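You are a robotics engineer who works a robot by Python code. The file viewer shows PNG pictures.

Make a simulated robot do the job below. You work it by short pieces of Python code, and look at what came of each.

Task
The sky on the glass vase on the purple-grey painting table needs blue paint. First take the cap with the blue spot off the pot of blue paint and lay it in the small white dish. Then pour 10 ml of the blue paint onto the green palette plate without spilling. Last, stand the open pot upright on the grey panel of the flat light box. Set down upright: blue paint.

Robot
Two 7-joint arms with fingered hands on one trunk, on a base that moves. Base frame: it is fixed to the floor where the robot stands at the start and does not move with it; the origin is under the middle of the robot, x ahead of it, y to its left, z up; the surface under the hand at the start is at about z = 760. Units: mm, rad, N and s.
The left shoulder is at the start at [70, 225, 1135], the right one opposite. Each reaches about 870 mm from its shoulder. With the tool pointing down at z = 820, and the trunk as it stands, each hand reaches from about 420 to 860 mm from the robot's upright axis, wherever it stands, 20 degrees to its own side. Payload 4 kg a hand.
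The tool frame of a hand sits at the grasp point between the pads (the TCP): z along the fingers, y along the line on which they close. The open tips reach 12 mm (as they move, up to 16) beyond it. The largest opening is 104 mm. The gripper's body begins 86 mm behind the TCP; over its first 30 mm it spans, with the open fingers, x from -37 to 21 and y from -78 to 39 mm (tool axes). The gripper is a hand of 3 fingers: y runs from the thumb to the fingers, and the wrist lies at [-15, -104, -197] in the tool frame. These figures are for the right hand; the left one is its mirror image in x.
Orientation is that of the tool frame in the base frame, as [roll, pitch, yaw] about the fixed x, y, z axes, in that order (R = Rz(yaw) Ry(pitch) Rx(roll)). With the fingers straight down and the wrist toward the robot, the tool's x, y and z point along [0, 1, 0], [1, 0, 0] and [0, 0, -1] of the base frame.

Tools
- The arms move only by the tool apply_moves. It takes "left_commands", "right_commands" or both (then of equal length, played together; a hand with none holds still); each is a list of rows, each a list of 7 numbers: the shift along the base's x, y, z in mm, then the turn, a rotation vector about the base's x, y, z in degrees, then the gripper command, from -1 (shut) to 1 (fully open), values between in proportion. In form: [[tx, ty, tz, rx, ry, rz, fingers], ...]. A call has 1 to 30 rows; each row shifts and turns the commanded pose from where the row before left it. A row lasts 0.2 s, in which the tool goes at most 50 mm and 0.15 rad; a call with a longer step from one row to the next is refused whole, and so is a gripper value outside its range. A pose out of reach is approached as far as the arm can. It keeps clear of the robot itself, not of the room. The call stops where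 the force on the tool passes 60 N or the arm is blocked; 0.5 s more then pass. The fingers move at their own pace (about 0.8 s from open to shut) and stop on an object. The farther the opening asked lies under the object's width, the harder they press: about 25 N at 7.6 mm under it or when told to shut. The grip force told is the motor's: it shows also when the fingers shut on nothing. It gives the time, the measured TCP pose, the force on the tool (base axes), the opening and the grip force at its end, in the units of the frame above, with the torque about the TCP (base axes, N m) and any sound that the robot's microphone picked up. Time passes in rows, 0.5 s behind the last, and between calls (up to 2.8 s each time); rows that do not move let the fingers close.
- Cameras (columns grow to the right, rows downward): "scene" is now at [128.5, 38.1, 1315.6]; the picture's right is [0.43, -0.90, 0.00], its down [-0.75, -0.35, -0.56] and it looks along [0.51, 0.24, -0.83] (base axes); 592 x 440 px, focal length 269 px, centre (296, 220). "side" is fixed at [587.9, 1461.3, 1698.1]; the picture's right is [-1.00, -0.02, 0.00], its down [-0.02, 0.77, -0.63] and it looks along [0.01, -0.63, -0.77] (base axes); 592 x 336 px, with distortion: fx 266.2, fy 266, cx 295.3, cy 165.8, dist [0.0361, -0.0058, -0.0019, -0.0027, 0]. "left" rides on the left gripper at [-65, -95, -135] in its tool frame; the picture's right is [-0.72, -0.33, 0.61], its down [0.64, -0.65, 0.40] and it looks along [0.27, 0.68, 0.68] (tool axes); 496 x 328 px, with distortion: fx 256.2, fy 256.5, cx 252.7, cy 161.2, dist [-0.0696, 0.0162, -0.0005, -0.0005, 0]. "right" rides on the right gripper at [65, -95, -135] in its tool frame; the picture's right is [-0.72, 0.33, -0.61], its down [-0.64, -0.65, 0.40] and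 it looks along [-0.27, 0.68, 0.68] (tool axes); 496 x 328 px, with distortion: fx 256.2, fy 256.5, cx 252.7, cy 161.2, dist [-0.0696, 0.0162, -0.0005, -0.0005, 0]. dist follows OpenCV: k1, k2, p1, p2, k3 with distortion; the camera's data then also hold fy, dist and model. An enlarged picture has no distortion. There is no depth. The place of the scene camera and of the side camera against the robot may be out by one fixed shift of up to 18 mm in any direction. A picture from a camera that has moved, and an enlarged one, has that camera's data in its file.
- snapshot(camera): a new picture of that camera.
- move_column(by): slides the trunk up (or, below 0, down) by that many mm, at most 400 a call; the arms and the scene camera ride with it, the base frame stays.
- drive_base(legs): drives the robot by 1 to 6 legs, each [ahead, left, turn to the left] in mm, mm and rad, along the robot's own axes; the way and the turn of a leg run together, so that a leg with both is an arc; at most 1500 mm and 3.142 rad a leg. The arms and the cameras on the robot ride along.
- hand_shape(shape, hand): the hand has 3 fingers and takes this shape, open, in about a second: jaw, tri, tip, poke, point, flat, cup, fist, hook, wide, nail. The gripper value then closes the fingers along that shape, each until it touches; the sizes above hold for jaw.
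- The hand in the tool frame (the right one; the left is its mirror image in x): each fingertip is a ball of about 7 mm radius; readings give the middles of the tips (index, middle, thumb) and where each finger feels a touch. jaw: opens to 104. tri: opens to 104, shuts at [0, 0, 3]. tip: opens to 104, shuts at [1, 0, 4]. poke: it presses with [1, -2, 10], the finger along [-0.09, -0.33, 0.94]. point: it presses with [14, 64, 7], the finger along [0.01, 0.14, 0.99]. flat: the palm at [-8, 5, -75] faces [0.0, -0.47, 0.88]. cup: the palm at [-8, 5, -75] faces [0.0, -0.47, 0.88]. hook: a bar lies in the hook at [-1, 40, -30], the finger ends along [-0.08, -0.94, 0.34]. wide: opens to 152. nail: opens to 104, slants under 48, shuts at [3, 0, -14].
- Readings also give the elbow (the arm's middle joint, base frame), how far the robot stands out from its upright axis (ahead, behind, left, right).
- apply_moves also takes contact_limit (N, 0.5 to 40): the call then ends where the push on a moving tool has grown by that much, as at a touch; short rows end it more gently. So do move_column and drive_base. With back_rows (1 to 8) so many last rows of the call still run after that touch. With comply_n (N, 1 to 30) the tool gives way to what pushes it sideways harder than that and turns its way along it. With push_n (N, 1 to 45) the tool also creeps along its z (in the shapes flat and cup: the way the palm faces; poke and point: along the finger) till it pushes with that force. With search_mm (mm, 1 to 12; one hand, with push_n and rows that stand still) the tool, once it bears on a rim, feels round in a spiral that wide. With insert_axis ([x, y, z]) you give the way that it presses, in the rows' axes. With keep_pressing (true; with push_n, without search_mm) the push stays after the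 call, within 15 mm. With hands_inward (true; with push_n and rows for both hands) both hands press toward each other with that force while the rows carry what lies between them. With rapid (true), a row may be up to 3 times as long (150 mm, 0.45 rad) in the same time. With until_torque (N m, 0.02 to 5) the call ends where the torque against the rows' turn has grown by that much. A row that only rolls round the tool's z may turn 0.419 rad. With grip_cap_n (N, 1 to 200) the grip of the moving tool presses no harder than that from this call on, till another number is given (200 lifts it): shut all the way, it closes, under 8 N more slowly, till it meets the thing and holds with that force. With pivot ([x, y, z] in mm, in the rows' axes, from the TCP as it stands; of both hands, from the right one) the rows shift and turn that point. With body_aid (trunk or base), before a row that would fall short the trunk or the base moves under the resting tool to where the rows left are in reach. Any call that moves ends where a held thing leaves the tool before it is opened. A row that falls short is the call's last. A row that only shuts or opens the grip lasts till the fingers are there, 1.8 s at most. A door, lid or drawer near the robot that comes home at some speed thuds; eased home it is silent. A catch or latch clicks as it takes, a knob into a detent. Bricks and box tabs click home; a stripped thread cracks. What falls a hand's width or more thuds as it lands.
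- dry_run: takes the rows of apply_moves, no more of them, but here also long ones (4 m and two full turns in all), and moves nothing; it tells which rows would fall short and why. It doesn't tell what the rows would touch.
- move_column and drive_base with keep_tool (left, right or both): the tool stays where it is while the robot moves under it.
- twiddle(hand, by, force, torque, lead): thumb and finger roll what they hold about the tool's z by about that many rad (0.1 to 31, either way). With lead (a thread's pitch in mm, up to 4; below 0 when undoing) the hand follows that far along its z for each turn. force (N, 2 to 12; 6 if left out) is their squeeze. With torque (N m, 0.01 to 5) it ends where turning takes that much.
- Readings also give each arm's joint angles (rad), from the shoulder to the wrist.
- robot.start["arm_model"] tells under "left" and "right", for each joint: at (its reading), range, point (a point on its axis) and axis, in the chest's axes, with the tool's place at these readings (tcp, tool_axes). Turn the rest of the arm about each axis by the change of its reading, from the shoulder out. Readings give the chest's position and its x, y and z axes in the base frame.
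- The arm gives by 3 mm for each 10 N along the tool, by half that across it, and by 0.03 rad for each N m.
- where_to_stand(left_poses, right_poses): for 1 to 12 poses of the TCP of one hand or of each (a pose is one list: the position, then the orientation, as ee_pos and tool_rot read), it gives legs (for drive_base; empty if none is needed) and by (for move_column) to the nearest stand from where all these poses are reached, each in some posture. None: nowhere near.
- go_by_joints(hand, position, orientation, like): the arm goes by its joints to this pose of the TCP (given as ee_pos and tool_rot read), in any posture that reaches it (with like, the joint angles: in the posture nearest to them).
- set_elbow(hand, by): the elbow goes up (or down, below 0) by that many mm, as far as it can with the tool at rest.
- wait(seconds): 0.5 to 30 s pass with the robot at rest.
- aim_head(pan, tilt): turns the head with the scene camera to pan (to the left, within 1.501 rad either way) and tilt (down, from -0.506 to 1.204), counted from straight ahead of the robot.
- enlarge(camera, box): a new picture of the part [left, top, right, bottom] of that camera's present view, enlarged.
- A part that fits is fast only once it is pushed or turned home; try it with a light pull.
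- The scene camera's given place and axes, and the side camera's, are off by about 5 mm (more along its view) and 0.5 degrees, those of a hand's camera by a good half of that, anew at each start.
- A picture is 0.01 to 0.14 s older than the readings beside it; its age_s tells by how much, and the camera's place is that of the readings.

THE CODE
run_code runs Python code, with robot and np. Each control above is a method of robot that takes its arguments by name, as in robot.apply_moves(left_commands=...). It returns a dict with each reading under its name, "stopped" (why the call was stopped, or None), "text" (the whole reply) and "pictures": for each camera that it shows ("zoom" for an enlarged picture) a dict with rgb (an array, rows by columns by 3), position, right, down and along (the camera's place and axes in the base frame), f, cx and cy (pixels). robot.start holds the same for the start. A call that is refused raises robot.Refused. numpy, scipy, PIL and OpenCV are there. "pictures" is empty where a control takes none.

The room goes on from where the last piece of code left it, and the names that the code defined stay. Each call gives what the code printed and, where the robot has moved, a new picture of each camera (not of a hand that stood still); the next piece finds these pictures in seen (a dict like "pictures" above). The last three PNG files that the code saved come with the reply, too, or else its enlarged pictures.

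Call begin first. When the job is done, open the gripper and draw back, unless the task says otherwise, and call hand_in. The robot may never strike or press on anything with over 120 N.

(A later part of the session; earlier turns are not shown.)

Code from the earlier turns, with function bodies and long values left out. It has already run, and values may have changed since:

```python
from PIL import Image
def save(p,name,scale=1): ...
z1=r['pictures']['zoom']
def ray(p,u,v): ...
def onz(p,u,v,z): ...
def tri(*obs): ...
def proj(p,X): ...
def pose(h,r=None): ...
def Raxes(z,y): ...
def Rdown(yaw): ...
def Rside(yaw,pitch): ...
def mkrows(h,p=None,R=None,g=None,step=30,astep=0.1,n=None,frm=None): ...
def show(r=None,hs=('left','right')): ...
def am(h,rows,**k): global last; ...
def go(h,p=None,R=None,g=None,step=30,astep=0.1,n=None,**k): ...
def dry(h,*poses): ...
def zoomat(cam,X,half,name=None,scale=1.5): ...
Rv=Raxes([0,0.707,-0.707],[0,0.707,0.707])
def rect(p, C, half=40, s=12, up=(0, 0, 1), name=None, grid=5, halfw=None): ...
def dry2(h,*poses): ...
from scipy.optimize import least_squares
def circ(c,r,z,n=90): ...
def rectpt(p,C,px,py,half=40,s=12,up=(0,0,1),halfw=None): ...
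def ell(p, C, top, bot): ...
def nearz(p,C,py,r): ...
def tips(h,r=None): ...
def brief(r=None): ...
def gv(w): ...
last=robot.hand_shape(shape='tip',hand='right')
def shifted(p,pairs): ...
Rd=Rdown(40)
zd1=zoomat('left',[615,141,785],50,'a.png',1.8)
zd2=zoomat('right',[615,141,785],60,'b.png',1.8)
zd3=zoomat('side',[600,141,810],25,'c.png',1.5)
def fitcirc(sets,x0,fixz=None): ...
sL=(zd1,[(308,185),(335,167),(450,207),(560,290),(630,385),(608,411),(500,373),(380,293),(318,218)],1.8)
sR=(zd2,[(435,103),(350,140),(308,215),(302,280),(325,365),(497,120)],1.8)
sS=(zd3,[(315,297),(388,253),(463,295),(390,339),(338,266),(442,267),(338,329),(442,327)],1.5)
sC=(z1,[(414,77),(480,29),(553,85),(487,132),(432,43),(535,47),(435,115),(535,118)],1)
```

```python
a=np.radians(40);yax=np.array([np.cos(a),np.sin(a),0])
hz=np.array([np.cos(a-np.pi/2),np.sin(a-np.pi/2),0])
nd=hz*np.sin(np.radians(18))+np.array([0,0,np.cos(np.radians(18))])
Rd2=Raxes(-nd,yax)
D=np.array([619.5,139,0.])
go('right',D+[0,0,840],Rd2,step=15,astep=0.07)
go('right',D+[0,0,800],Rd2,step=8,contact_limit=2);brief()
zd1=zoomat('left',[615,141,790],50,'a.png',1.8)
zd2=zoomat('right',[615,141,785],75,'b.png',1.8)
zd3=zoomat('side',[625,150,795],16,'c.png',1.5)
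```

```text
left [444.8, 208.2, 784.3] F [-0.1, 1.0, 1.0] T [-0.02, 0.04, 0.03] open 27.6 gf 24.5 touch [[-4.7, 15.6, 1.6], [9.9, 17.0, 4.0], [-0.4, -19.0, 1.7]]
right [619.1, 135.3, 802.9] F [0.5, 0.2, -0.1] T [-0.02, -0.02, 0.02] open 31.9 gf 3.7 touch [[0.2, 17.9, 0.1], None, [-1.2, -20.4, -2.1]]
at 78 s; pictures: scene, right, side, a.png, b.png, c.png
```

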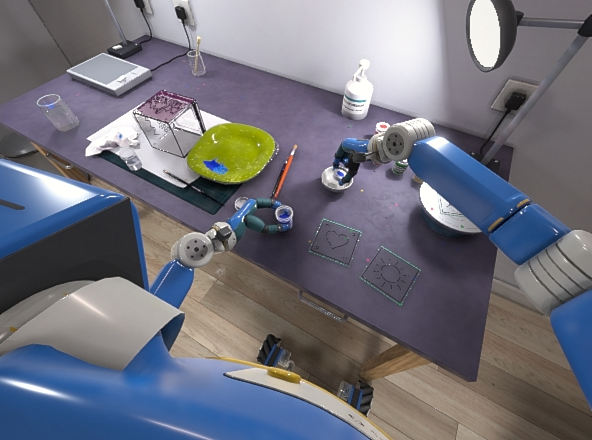

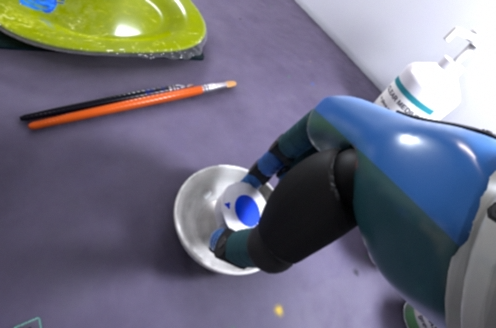

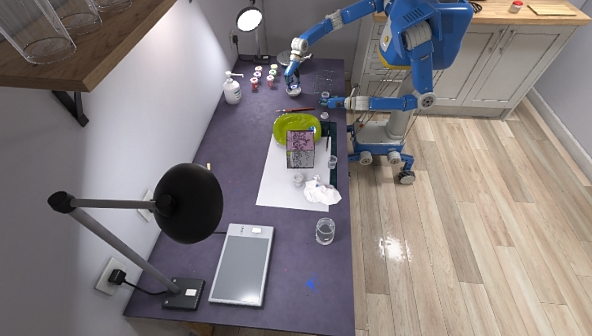

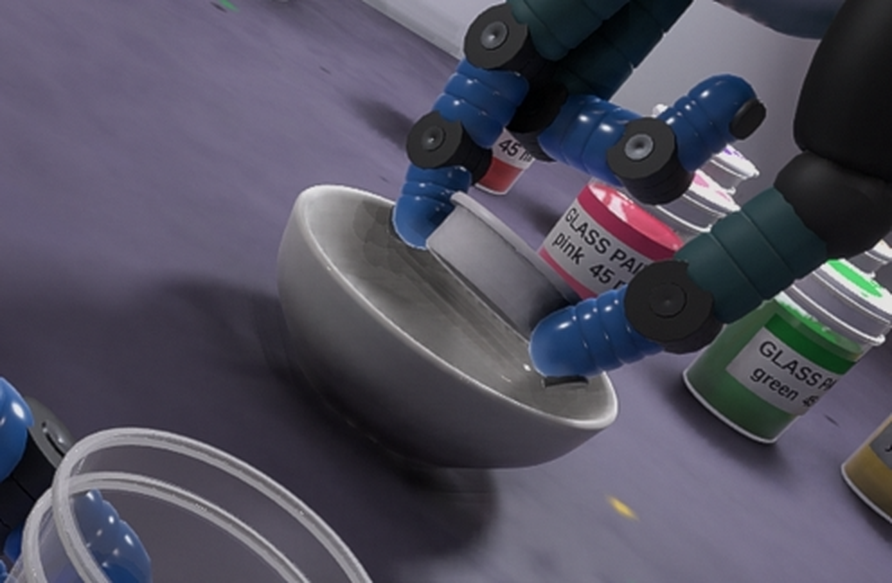

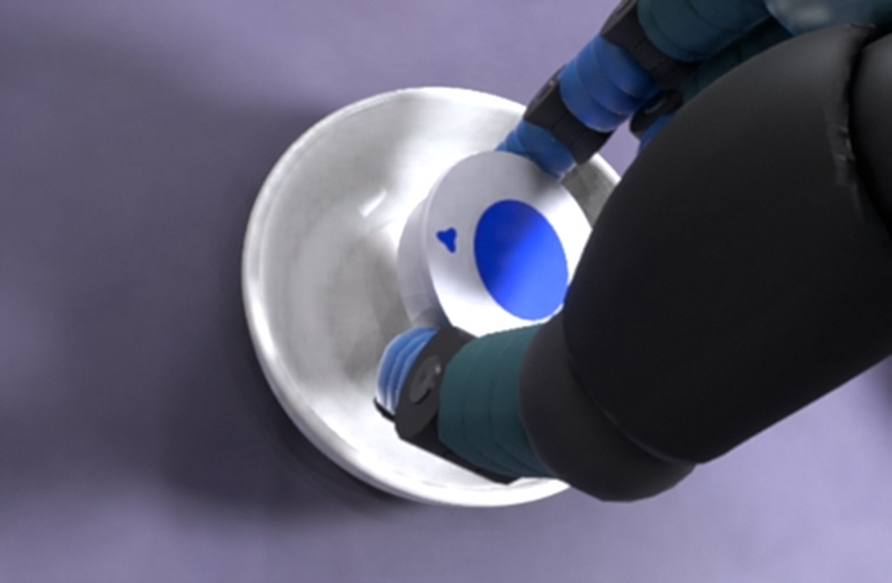

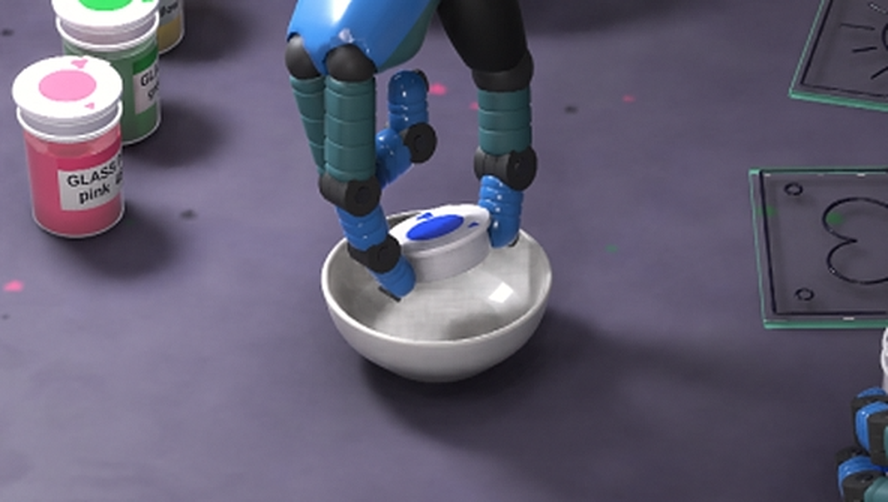

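```python
T=tips('right');pR,RR=pose('right');print(T)
L_=shifted(zd1,[((421/1.8,219/1.8),T[0]),((566/1.8,346/1.8),T[2])])
S_=shifted(zd3,[((398/1.5,275/1.5),T[0]),((502/1.5,230/1.5),T[2])])
sL=(L_,[(297,200),(325,185),(618,405),(597,429),(500,396),(380,320),(308,235)],1.8)
sS=(S_,[(322,272),(552,272),(437,344),(350,322),(525,322),(530,232),(343,234)],1.5)
R_=dict(zd2);R_['position']=np.array(zd2['position'])+RR.apply([-2.5,0,0])
sR=(R_,[(435,87),(320,125),(245,230),(262,345),(360,465),(490,506),(555,495),(610,168)],1.8)
print(fitcirc([sL,sS],[619,139,790,42]));print(fitcirc([sR,sS],[619,139,790,42]));print(fitcirc([sR,sL],[619,139,790,42]))
```

```text
[[633.9 150.5 799.5]
 [632.5 112.7 852.5]
 [598.4 120.3 800.8]]
  shifts [[1.1, 1.4, 2.1], [1.5, 2.3, 1.3]]
  shifts [[-8.6, -6.0, 8.1], [-6.8, -6.8, 9.9]]
(array([621. , 136.7, 791.3,  42.8]), np.float64(1.3207149648577972))
(array([619.7, 138.1, 791.7,  42.1]), np.float64(2.5631182844893052))
(array([619.1, 138. , 791.8,  41.9]), np.float64(2.269094215976656))
at 78 s; pictures: none, as the robot has not moved
```

```python
am('right',[[1.75,1.15,-2,0,0,0,-1]]*2)
am('right',[[0,0,-1.5,0,0,0,-1]]*12,contact_limit=1.2);brief()
am('right',[[0,0,0,0,0,0,-1]]*3);brief()
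zd1=zoomat('left',[615,141,790],50,'a.png',1.8)
zd2=zoomat('right',[615,141,785],75,'b.png',1.8)
zd3=zoomat('side',[625,150,795],16,'c.png',1.5)
```

```text
STOPPED stopped in row 12 (right hand): the force on the tool changed by as much as was asked; the commanded pose now lies on the row's line, as far along as the tool got
left [444.9, 208.1, 784.3] F [0.1, 0.2, 1.1] T [0.04, 0.0, 0.03] open 27.6 gf 24.7 touch [[-5.0, 15.9, 1.8], [9.1, 17.0, 4.0], [0.7, -18.9, 1.8]]
right [622.0, 139.2, 780.0] F [0.8, 0.1, 0.5] T [0.0, 0.0, 0.02] open 31.9 gf 4.3 touch [[-0.6, 17.4, 0.8], None, [0.2, -19.8, -1.9]]
  >> stopped in row 12 (right hand): the force on the tool changed by as much as was asked; the commanded pose now lies on the row's line, as far along as the tool got ["stopped in row 12 (right hand): the force on the tool changed by as much as was asked; the commanded pose now lies on the row's line, as far along as the tool got"]
left [444.7, 208.2, 784.4] F [-0.01, 0.12, 0.89] T [0.02, 0.0, 0.0] open 27.6 gf 24.9 touch [[-4.7, 15.9, 2.5], [10.4, 16.2, 3.3], [-0.2, -19.0, 2.7]]
right [622.3, 138.8, 779.9] F [-0.59, 0.01, 0.69] T [-0.03, -0.01, -0.02] open 30.1 gf 3.9 touch [[0.4, 17.8, 1.5], None, [-1.0, -22.0, 0.1]]
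at 83 s; pictures: scene, right, side, a.png, b.png, c.png
```

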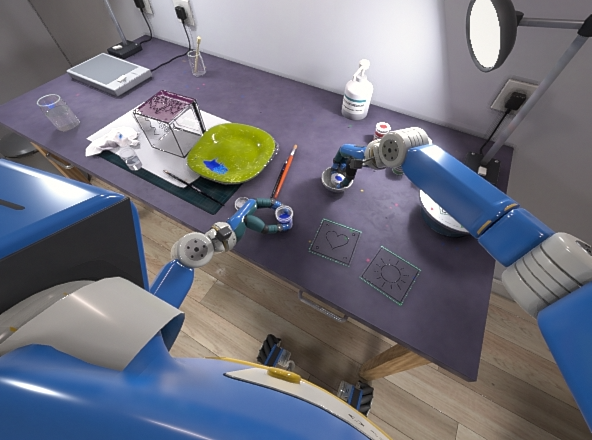

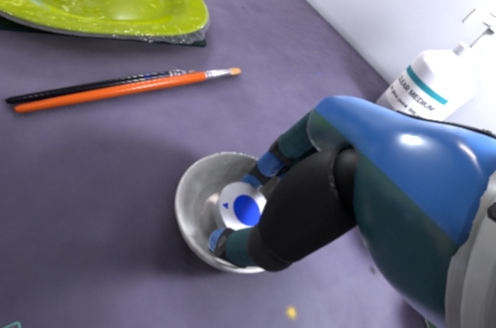

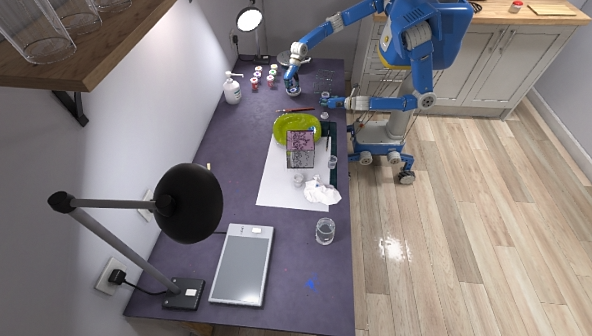

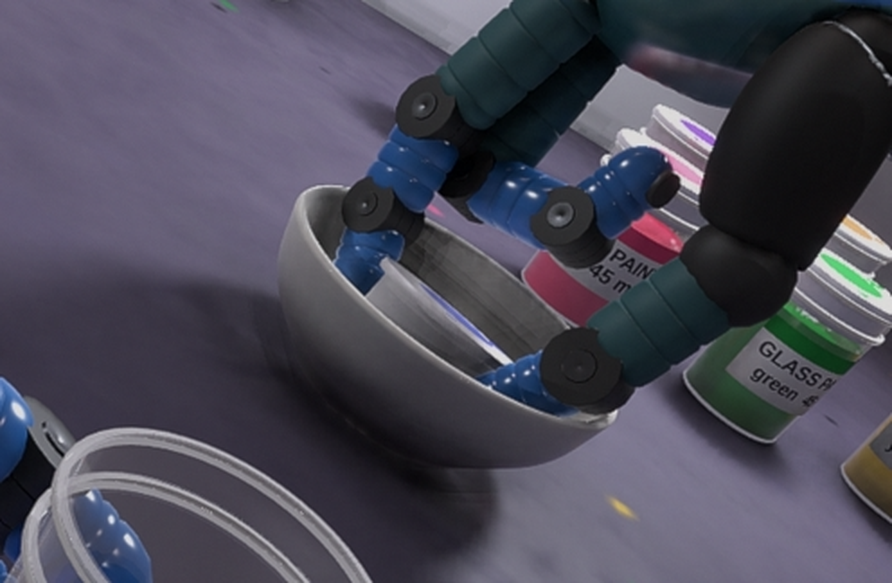

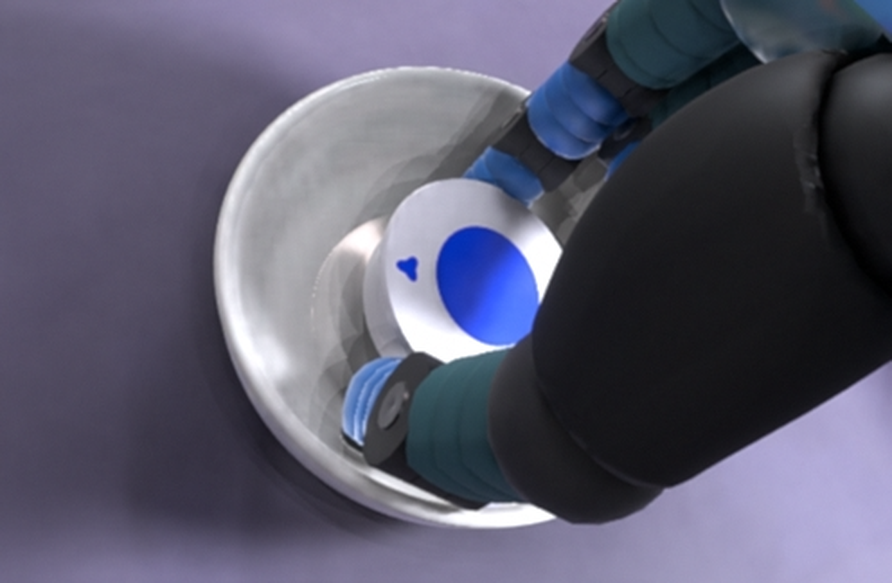

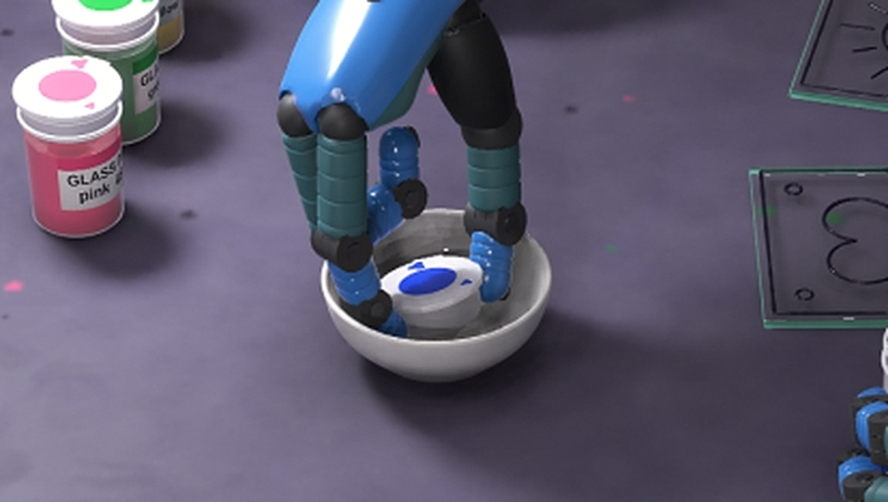

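```python
am('right',[[0,0,0.3,0,0,0,gv(36)]]*3);brief()
am('right',[[0,0,0.7,0,0,0,gv(40)]]*3);brief()
am('right',[[0,0,0.7,0,0,0,gv(45)]]*3);brief()
zd2=zoomat('right',[615,141,785],75,'b.png',1.8)
zd3=zoomat('side',[625,150,795],16,'c.png',1.5)
```

```text
left [444.9, 208.1, 784.5] F [0.5, 0.0, 1.3] T [0.03, -0.02, -0.04] open 26.9 gf 24.8 touch [[-4.4, 16.0, 2.1], [10.9, 15.6, 3.8], [0.4, -18.7, 1.5]]
right [622.1, 139.4, 781.5] F [0.6, -0.7, 0.7] T [-0.03, 0.03, 0.0] open 32.6 gf 0.0 touch [[2.4, 39.4, -8.0], None, [-1.2, -36.9, -8.1]]
left [444.6, 208.1, 784.6] F [0.7, 0.0, 1.0] T [0.08, -0.02, 0.02] open 27.1 gf 24.4 touch [[-4.8, 16.1, 2.1], [11.0, 15.3, 4.0], [-0.1, -19.1, 2.4]]
right [623.0, 139.1, 784.9] F [0.0, 0.7, 2.5] T [-0.02, -0.02, -0.03] open 38.5 gf 0.1 touch [[2.2, 38.5, -2.3], None, [-0.9, -40.1, -3.7]]
left [444.7, 208.2, 784.5] F [0.2, 0.6, 0.8] T [0.02, -0.01, 0.01] open 27.1 gf 24.7 touch [[-4.6, 16.2, 2.1], [10.6, 16.4, 5.0], [0.1, -19.2, 2.1]]
right [622.8, 138.6, 785.0] F [0.5, 0.1, 1.3] T [0.01, -0.01, -0.01] open 41.0 gf 0.9 touch [[-1.3, 37.3, -4.3], None, [-0.9, -31.0, -1.4]]
at 87 s; pictures: scene, right, side, b.png, c.png
```

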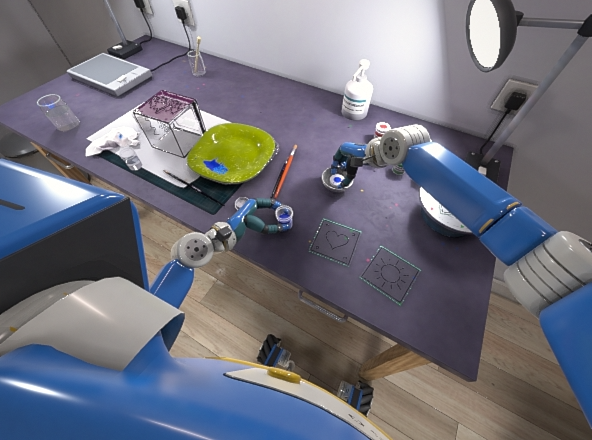

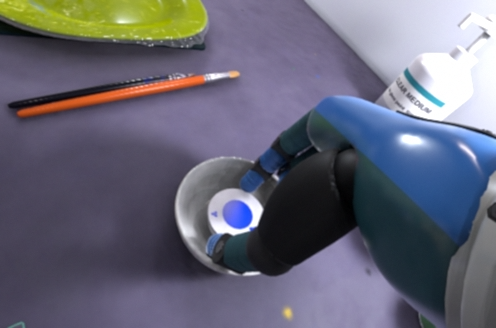

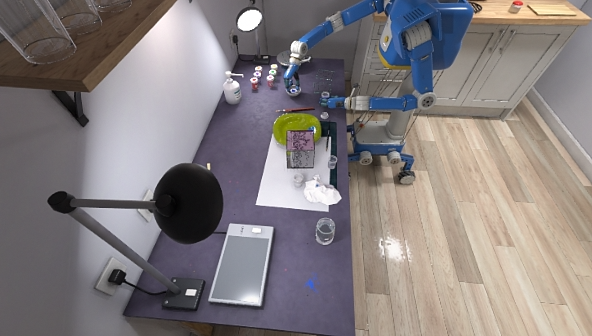

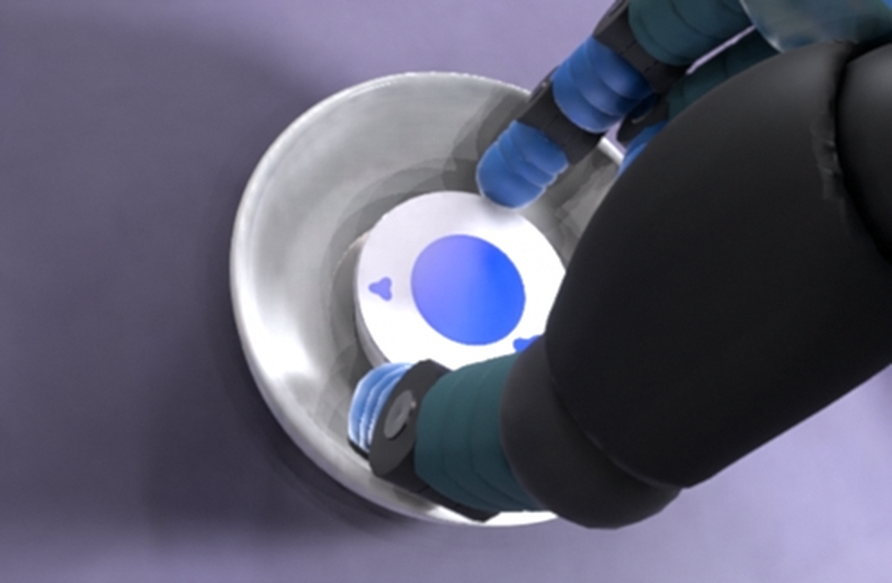

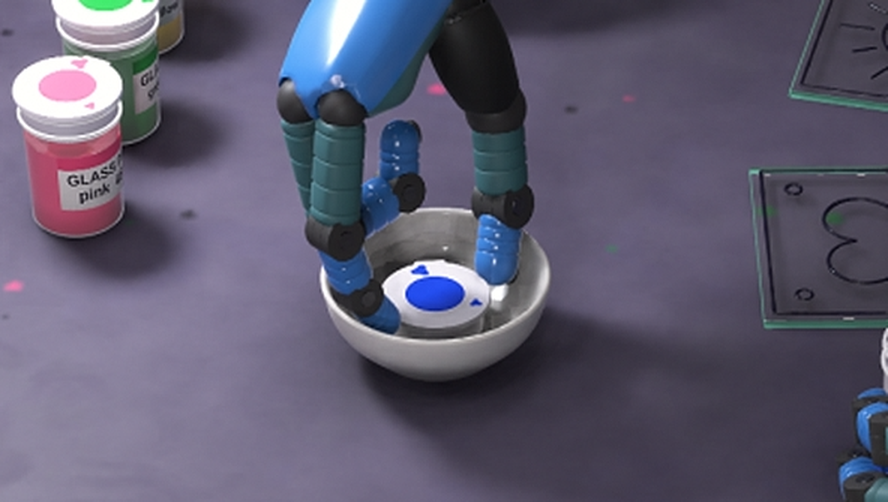

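```python
am('right',[[0,0,1.5,0,0,0,gv(40)]]*3);brief()
am('right',[[0,0,3,0,0,0,gv(40)]]*4+[[0,0,12,0,0,0,gv(40)]]*5);brief()
zd2=zoomat('right',[615,141,785],60,'b.png',1.8)
zd3=zoomat('side',[625,150,795],16,'c.png',1.5)
```

```text
left [444.7, 208.0, 784.5] F [-0.6, -0.5, 2.1] T [0.03, 0.0, 0.04] open 27.1 gf 25.6 touch [[-5.4, 16.5, 2.1], [11.0, 16.3, 4.3], [1.0, -18.9, 2.4]]
right [623.7, 138.2, 790.2] F [0.0, 0.3, -0.9] T [0.04, 0.03, 0.0] open 38.0 gf 0.3 touch [[-1.5, 18.5, 6.1], None, [-1.8, -22.6, 5.5]]
STOPPED stopped in row 5 (right hand): the held thing left the tool; the commanded pose is now the measured one
left [444.9, 208.0, 784.4] F [0.0, -0.3, 2.5] T [0.05, 0.01, 0.0] open 27.1 gf 24.7 touch [[-5.3, 15.9, 2.2], [11.2, 17.9, 4.4], [0.9, -19.5, 2.4]]
right [622.8, 138.4, 800.0] F [-0.7, -0.2, 0.3] T [-0.02, 0.04, -0.01] open 39.6 gf 0.1 touch None
  >> stopped in row 5 (right hand): the held thing left the tool; the commanded pose is now the measured one ['stopped in row 5 (right hand): the held thing left the tool; the commanded pose is now the measured one']
at 89 s; pictures: scene, right, side, b.png, c.png
```

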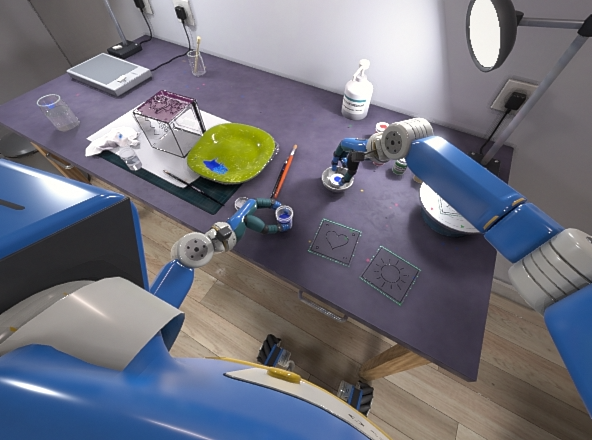

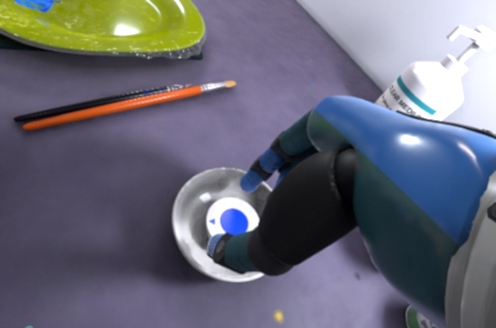

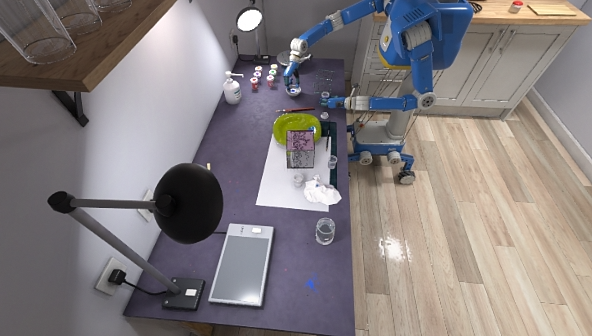

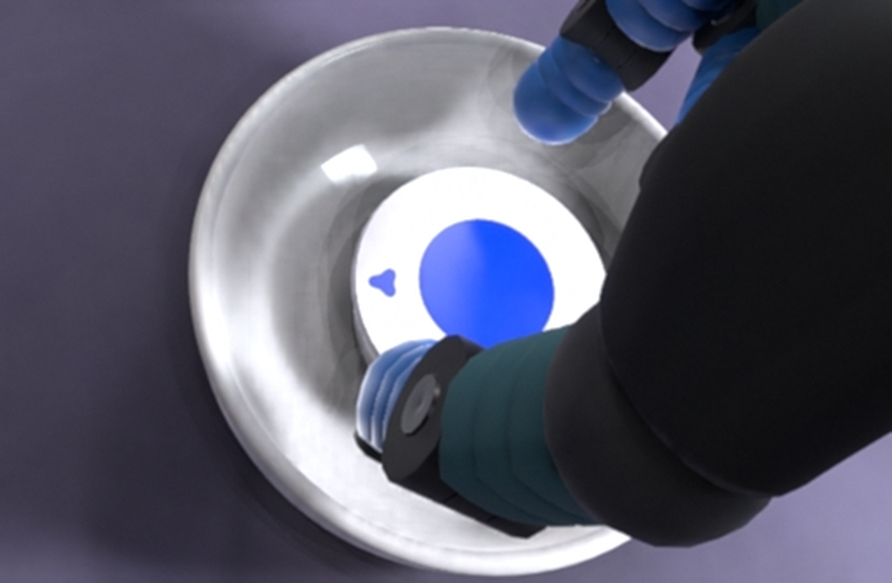

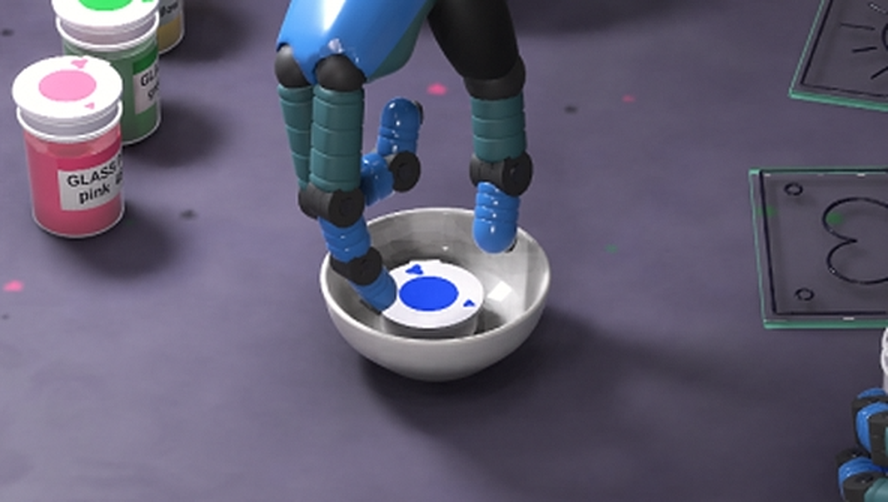

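```python
go('right',[615,135,880],Rd2,step=15)
go('right',[500,100,900],Rv)
go('right',[490,110,828],Rv,step=15)
brief()
C=np.array([441,207,785.])
zr4=zoomat('right',C,44);im=rect(zr4,C,name='a.png')
z=zoomat('left',[442,208,790],70,'b.png',1.8)
z3_=zoomat('scene',[438,202,800],24,'c.png',1.5)
```

```text
left [444.8, 207.9, 784.5] F [-0.8, 0.1, 1.1] T [0.04, -0.01, 0.03] open 27.1 gf 24.5 touch [[-3.8, 15.9, 1.9], [11.6, 17.7, 3.7], [1.1, -18.5, 1.6]]
right [488.6, 110.0, 828.3] F [0.5, -0.9, 0.7] T [-0.03, -0.02, 0.04] open 39.6 gf 0.1 touch None
at 97 s; pictures: scene, right, side, a.png, b.png, c.png
```

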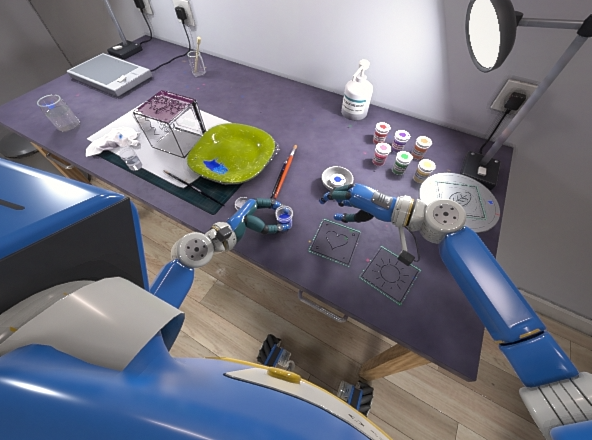

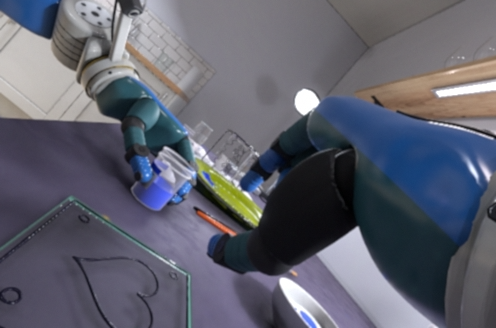

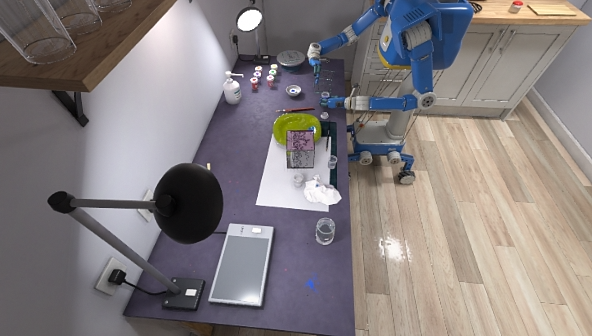

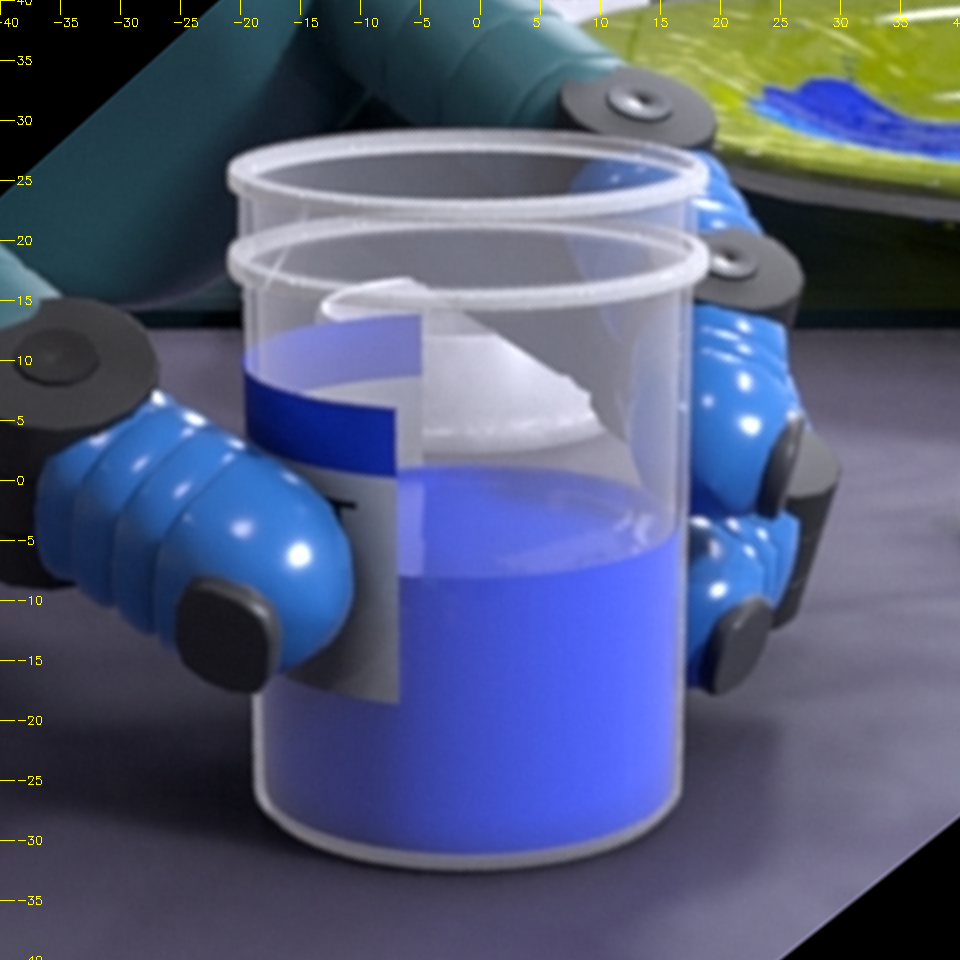

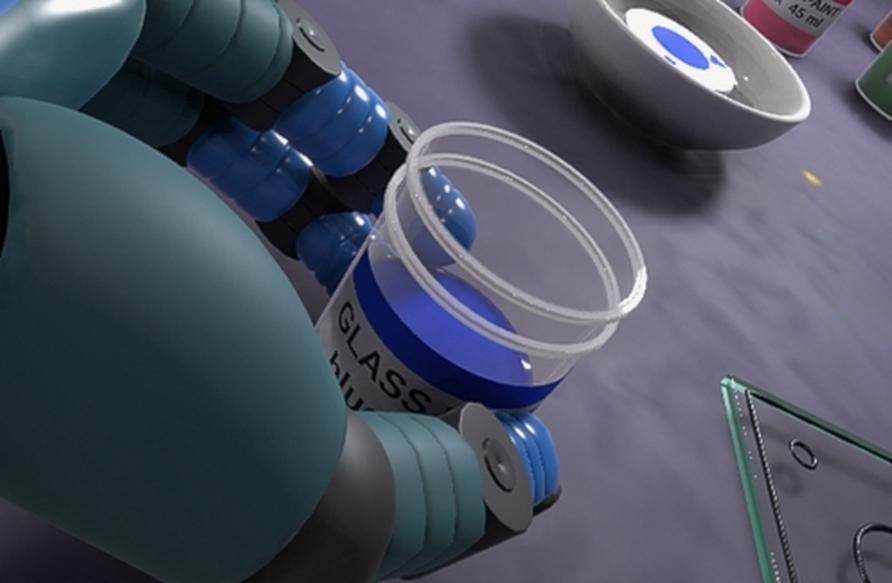

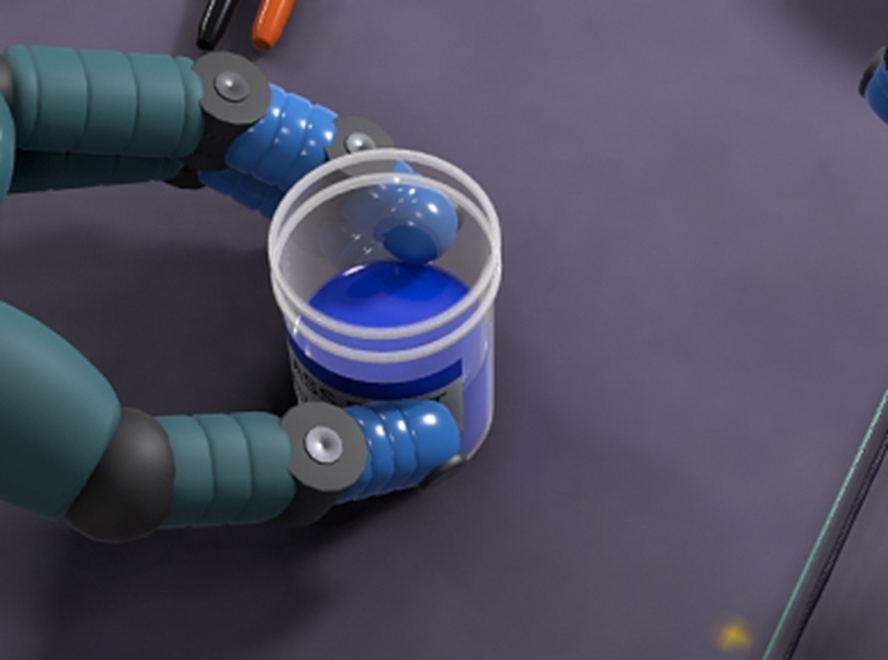

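```python
am('left',[[0,0,0,0,0,0,-1]]*3,grip_cap_n=8);brief()
am('left',[[0,0,0,0,0,0,gv(38)]]*3+[[0,0,0,0,0,0,gv(46)]]*4);brief()
zr5=zoomat('right',C,44);im=rect(zr5,C,name='a.png')
zL5=zoomat('left',[442,208,790],70,'b.png',1.8)
z3_=zoomat('scene',[438,202,800],24,'c.png',1.5)
```

```text
left [444.9, 207.9, 784.3] F [0.18, 0.15, 0.79] T [0.03, 0.02, 0.02] open 29.4 gf 8.4 touch [[-5.1, 16.2, 2.8], [11.2, 16.0, 4.4], [0.3, -19.2, 1.8]]
right [488.6, 110.1, 828.3] F [0.12, 0.08, -0.19] T [0.01, 0.04, 0.0] open 39.6 gf 0.1 touch None
left [444.4, 206.7, 784.1] F [0.03, 0.18, 0.09] T [-0.01, 0.0, -0.01] open 43.5 gf 0.0 touch None
right [488.6, 110.1, 828.3] F [-0.1, -0.04, -0.05] T [0.02, 0.02, 0.01] open 39.6 gf 0.1 touch None
at 100 s; pictures: scene, left, side, a.png, b.png, c.png
```

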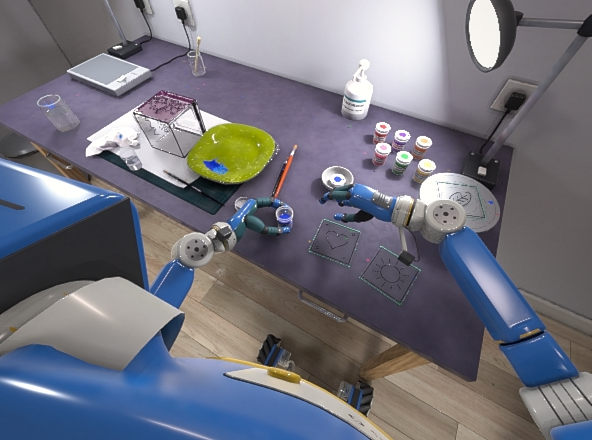

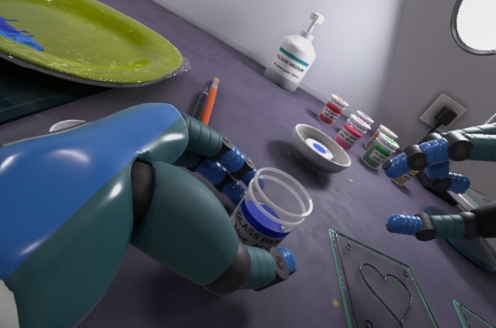

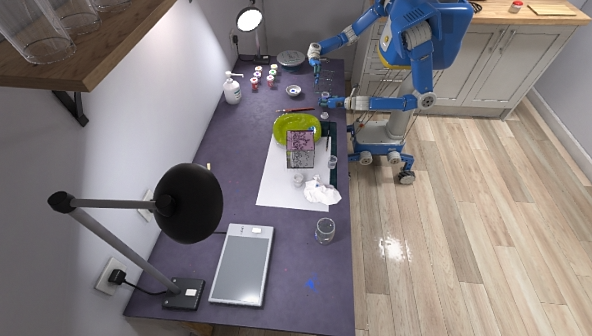

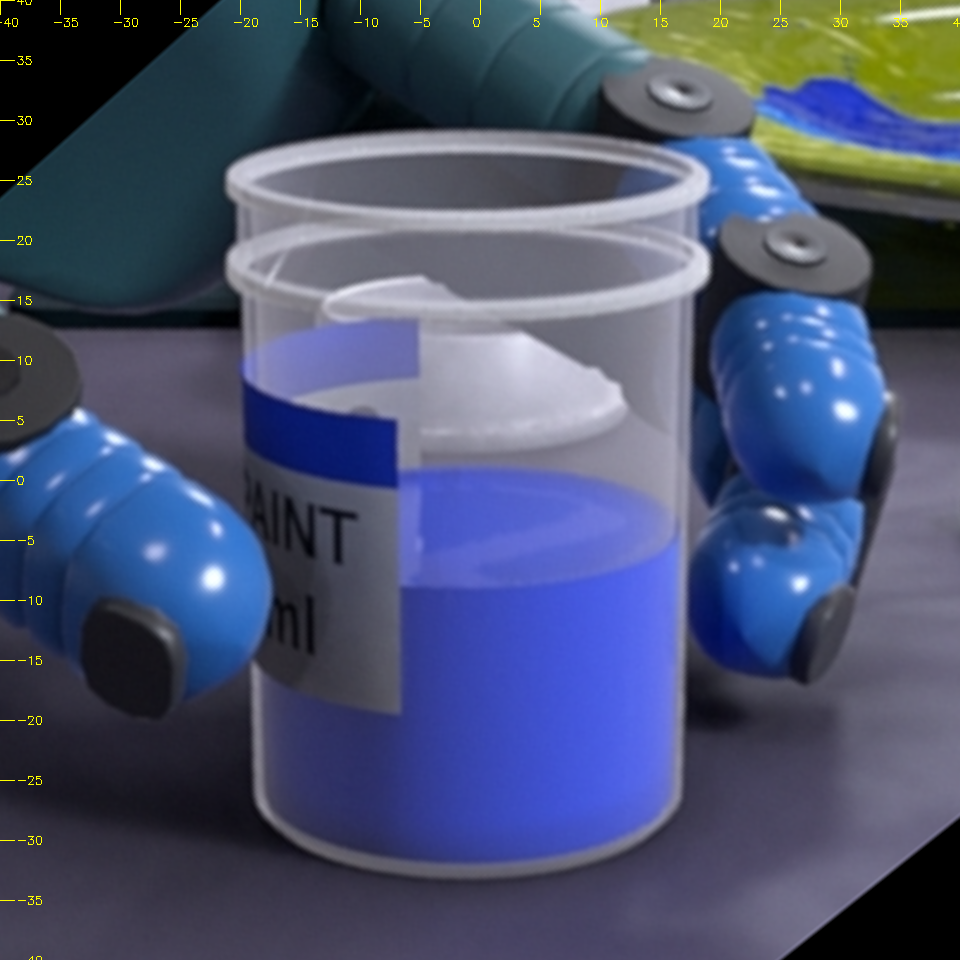

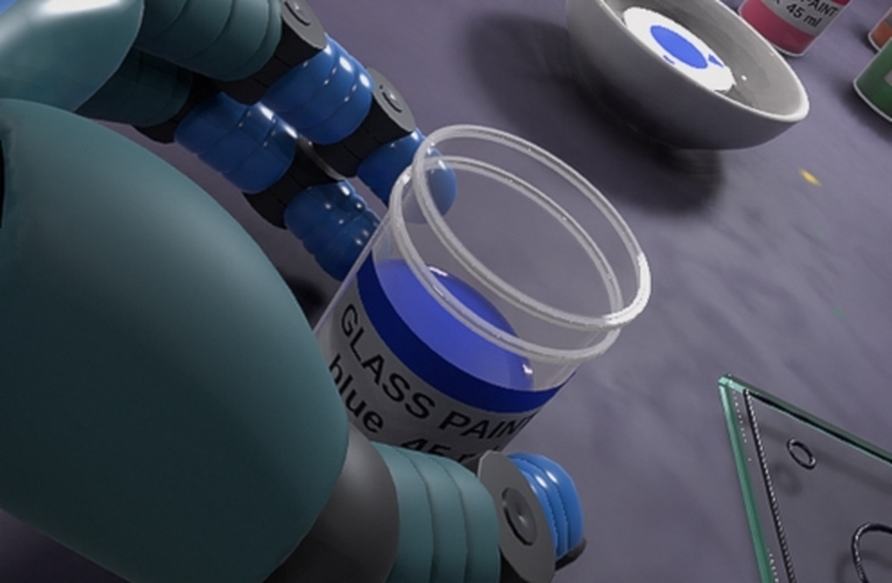

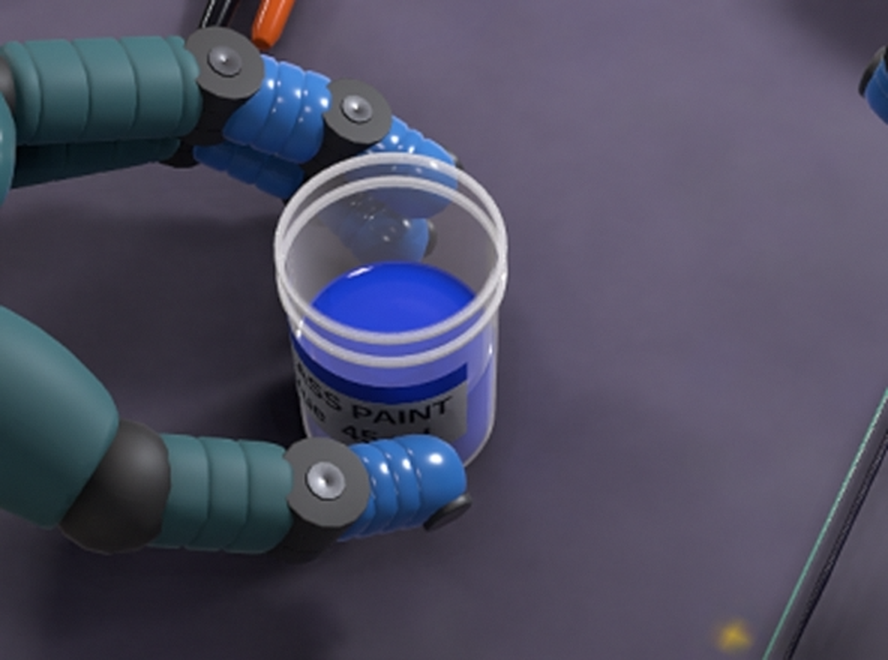

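```python
am('left',[[0,0,0,0,0,0,-1]]*4,grip_cap_n=5);brief()
am('left',[[0,0,0,0,0,0,-1]]*3,grip_cap_n=9);brief()
pG,RG=pose('left');print(pG,last['left_fingertips'])
zr6=zoomat('right',C,44);im=rect(zr6,C,name='a.png',s=9)
am('left',[[0,0,2,0,0,0,-1]]*3+[[0,0,5,0,0,0,-1]]*4+[[0,0,0,0,0,0,-1]]*2);brief()
C2=C+[0,0,26]
zr7=zoomat('right',C2,44);im=rect(zr7,C2,name='c.png',s=9)
zL6=zoomat('left',pose('left')[0]+[-2,1,6],70,'b.png',1.8)
```

```text
left [444.4, 206.8, 784.1] F [0.08, 0.39, -0.12] T [-0.01, 0.03, 0.02] open 30.0 gf 4.9 touch [[-6.6, 15.7, 2.2], [10.3, 15.6, 4.8], [0.2, -19.4, 2.1]]
right [488.6, 110.1, 828.3] F [0.01, 0.1, -0.03] T [0.0, 0.0, 0.01] open 39.6 gf 0.2 touch None
left [444.4, 206.7, 784.3] F [-0.03, 0.2, 0.33] T [0.02, -0.01, 0.02] open 28.6 gf 9.0 touch [[-4.9, 17.2, 2.5], [10.7, 16.5, 5.2], [0.3, -18.4, 1.6]]
right [488.6, 110.1, 828.3] F [-0.07, 0.27, -0.21] T [-0.04, -0.02, -0.02] open 39.6 gf 0.1 touch None
[444.4 206.7 784.3] [[-5.7, 21.8, 3.7], [10.9, 22.1, 5.0], [0.0, -24.3, 3.2]]
left [444.5, 206.6, 809.3] F [0.3, 0.06, -0.7] T [0.05, -0.01, 0.0] open 29.3 gf 9.3 touch [[-4.5, 16.5, 2.0], [10.7, 15.7, 4.9], [0.2, -18.6, 2.0]]
right [488.6, 110.1, 828.2] F [0.68, -0.48, -0.07] T [-0.01, -0.02, -0.02] open 39.6 gf 0.1 touch None
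at 104 s; pictures: scene, left, side, a.png, c.png, b.png
```

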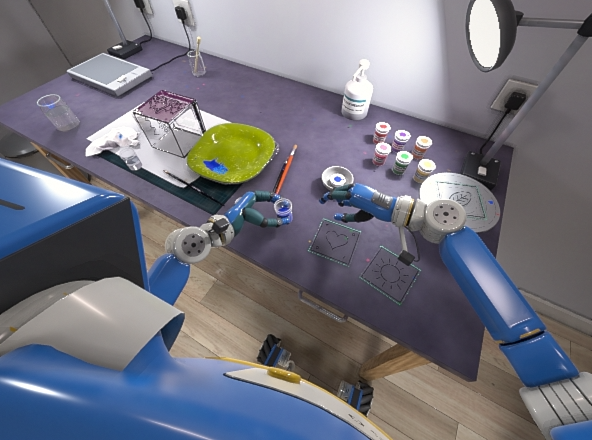

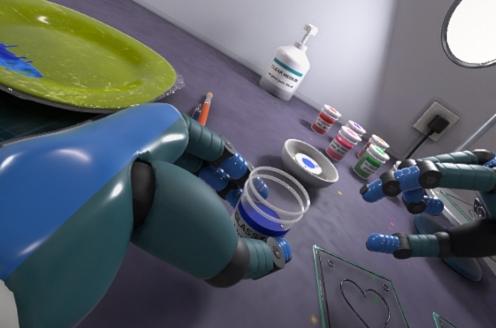

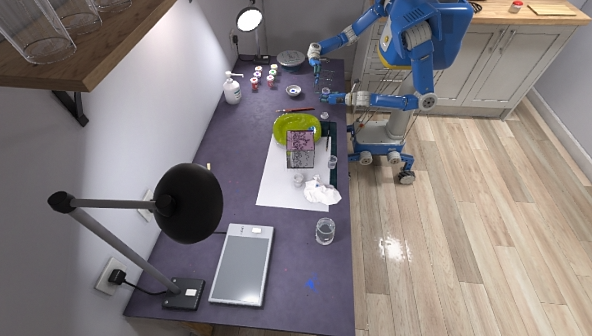

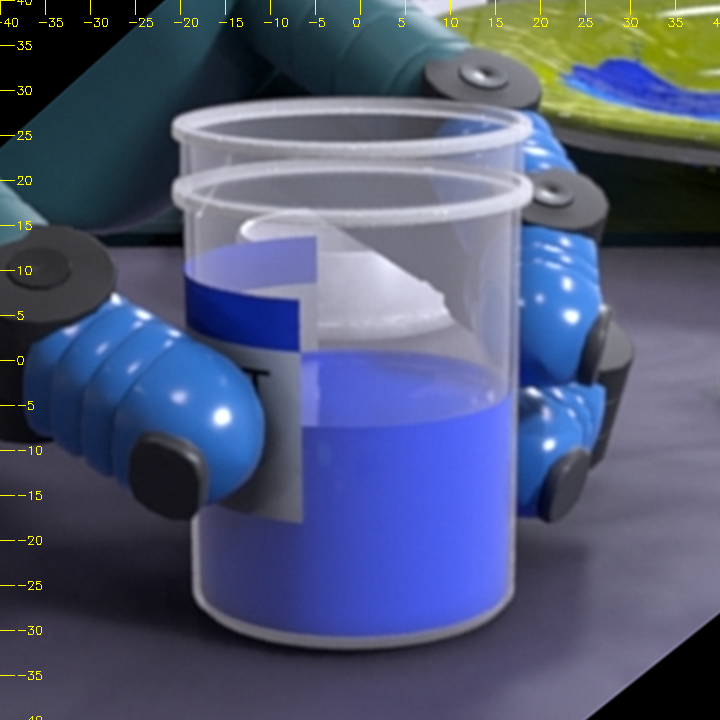

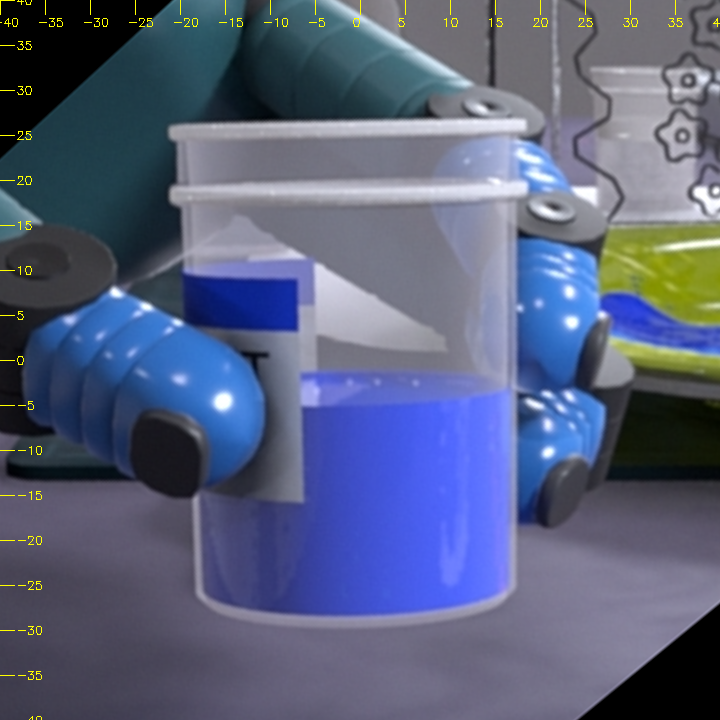

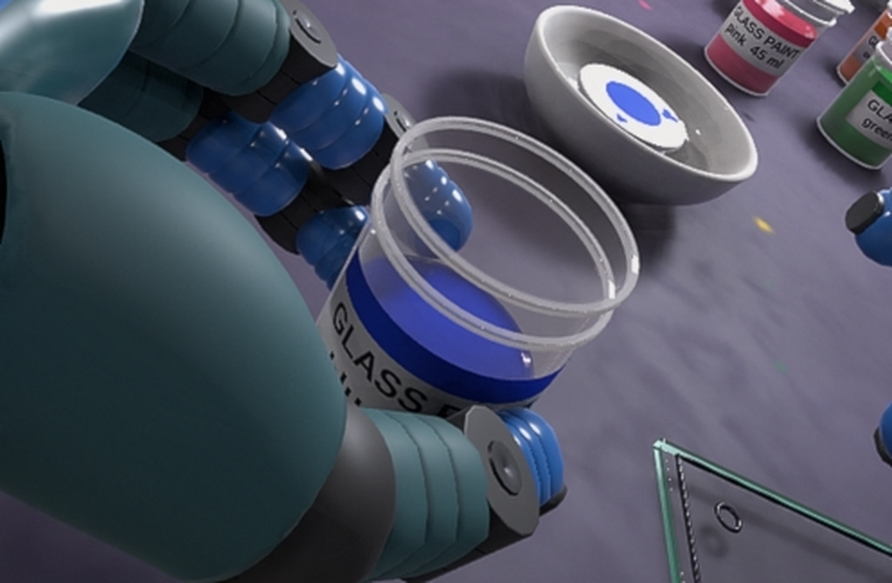

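```python
ims=[]
for i in range(3):
    last=robot.wait(seconds=2.0 if i<2 else 4.0);brief()
    zz=zoomat('right',C2,44);ims.append(rect(zz,C2,s=7,half=34,halfw=28))
Image.fromarray(np.hstack([rect(zr7,C2,s=7,half=34,halfw=28)]+ims)).save('a.png')
zL7=zoomat('left',pose('left')[0]+[-2,1,6],70,'b.png',1.8)
```

```text
left [444.6, 206.6, 809.3] F [-0.05, -0.24, -0.31] T [0.0, 0.0, 0.01] open 29.3 gf 9.1 touch [[-4.8, 16.3, 2.6], [10.5, 16.1, 5.1], [-0.2, -19.4, 1.6]]
right [488.7, 110.1, 828.2] F [-0.08, -0.02, 0.04] T [0.02, 0.0, -0.01] open 39.6 gf 0.2 touch None
left [444.6, 206.5, 809.3] F [-0.21, -0.15, -0.27] T [0.03, -0.03, 0.01] open 29.3 gf 9.1 touch [[-5.6, 15.8, 2.4], [11.3, 15.9, 5.3], [-0.4, -19.3, 1.2]]
right [488.7, 110.1, 828.2] F [-0.08, 0.16, -0.11] T [0.01, 0.05, 0.01] open 39.6 gf 0.0 touch None
left [444.6, 206.6, 809.3] F [0.0, 0.07, -0.29] T [0.04, 0.02, 0.01] open 27.7 gf 9.4 touch [[-6.0, 16.8, 2.3], [11.0, 16.2, 4.0], [-1.9, -18.1, 1.7]]
right [488.7, 110.1, 828.2] F [0.09, 0.14, 0.02] T [-0.02, 0.01, 0.03] open 39.6 gf 0.0 touch None
at 112 s; pictures: scene, side, a.png, b.png
```

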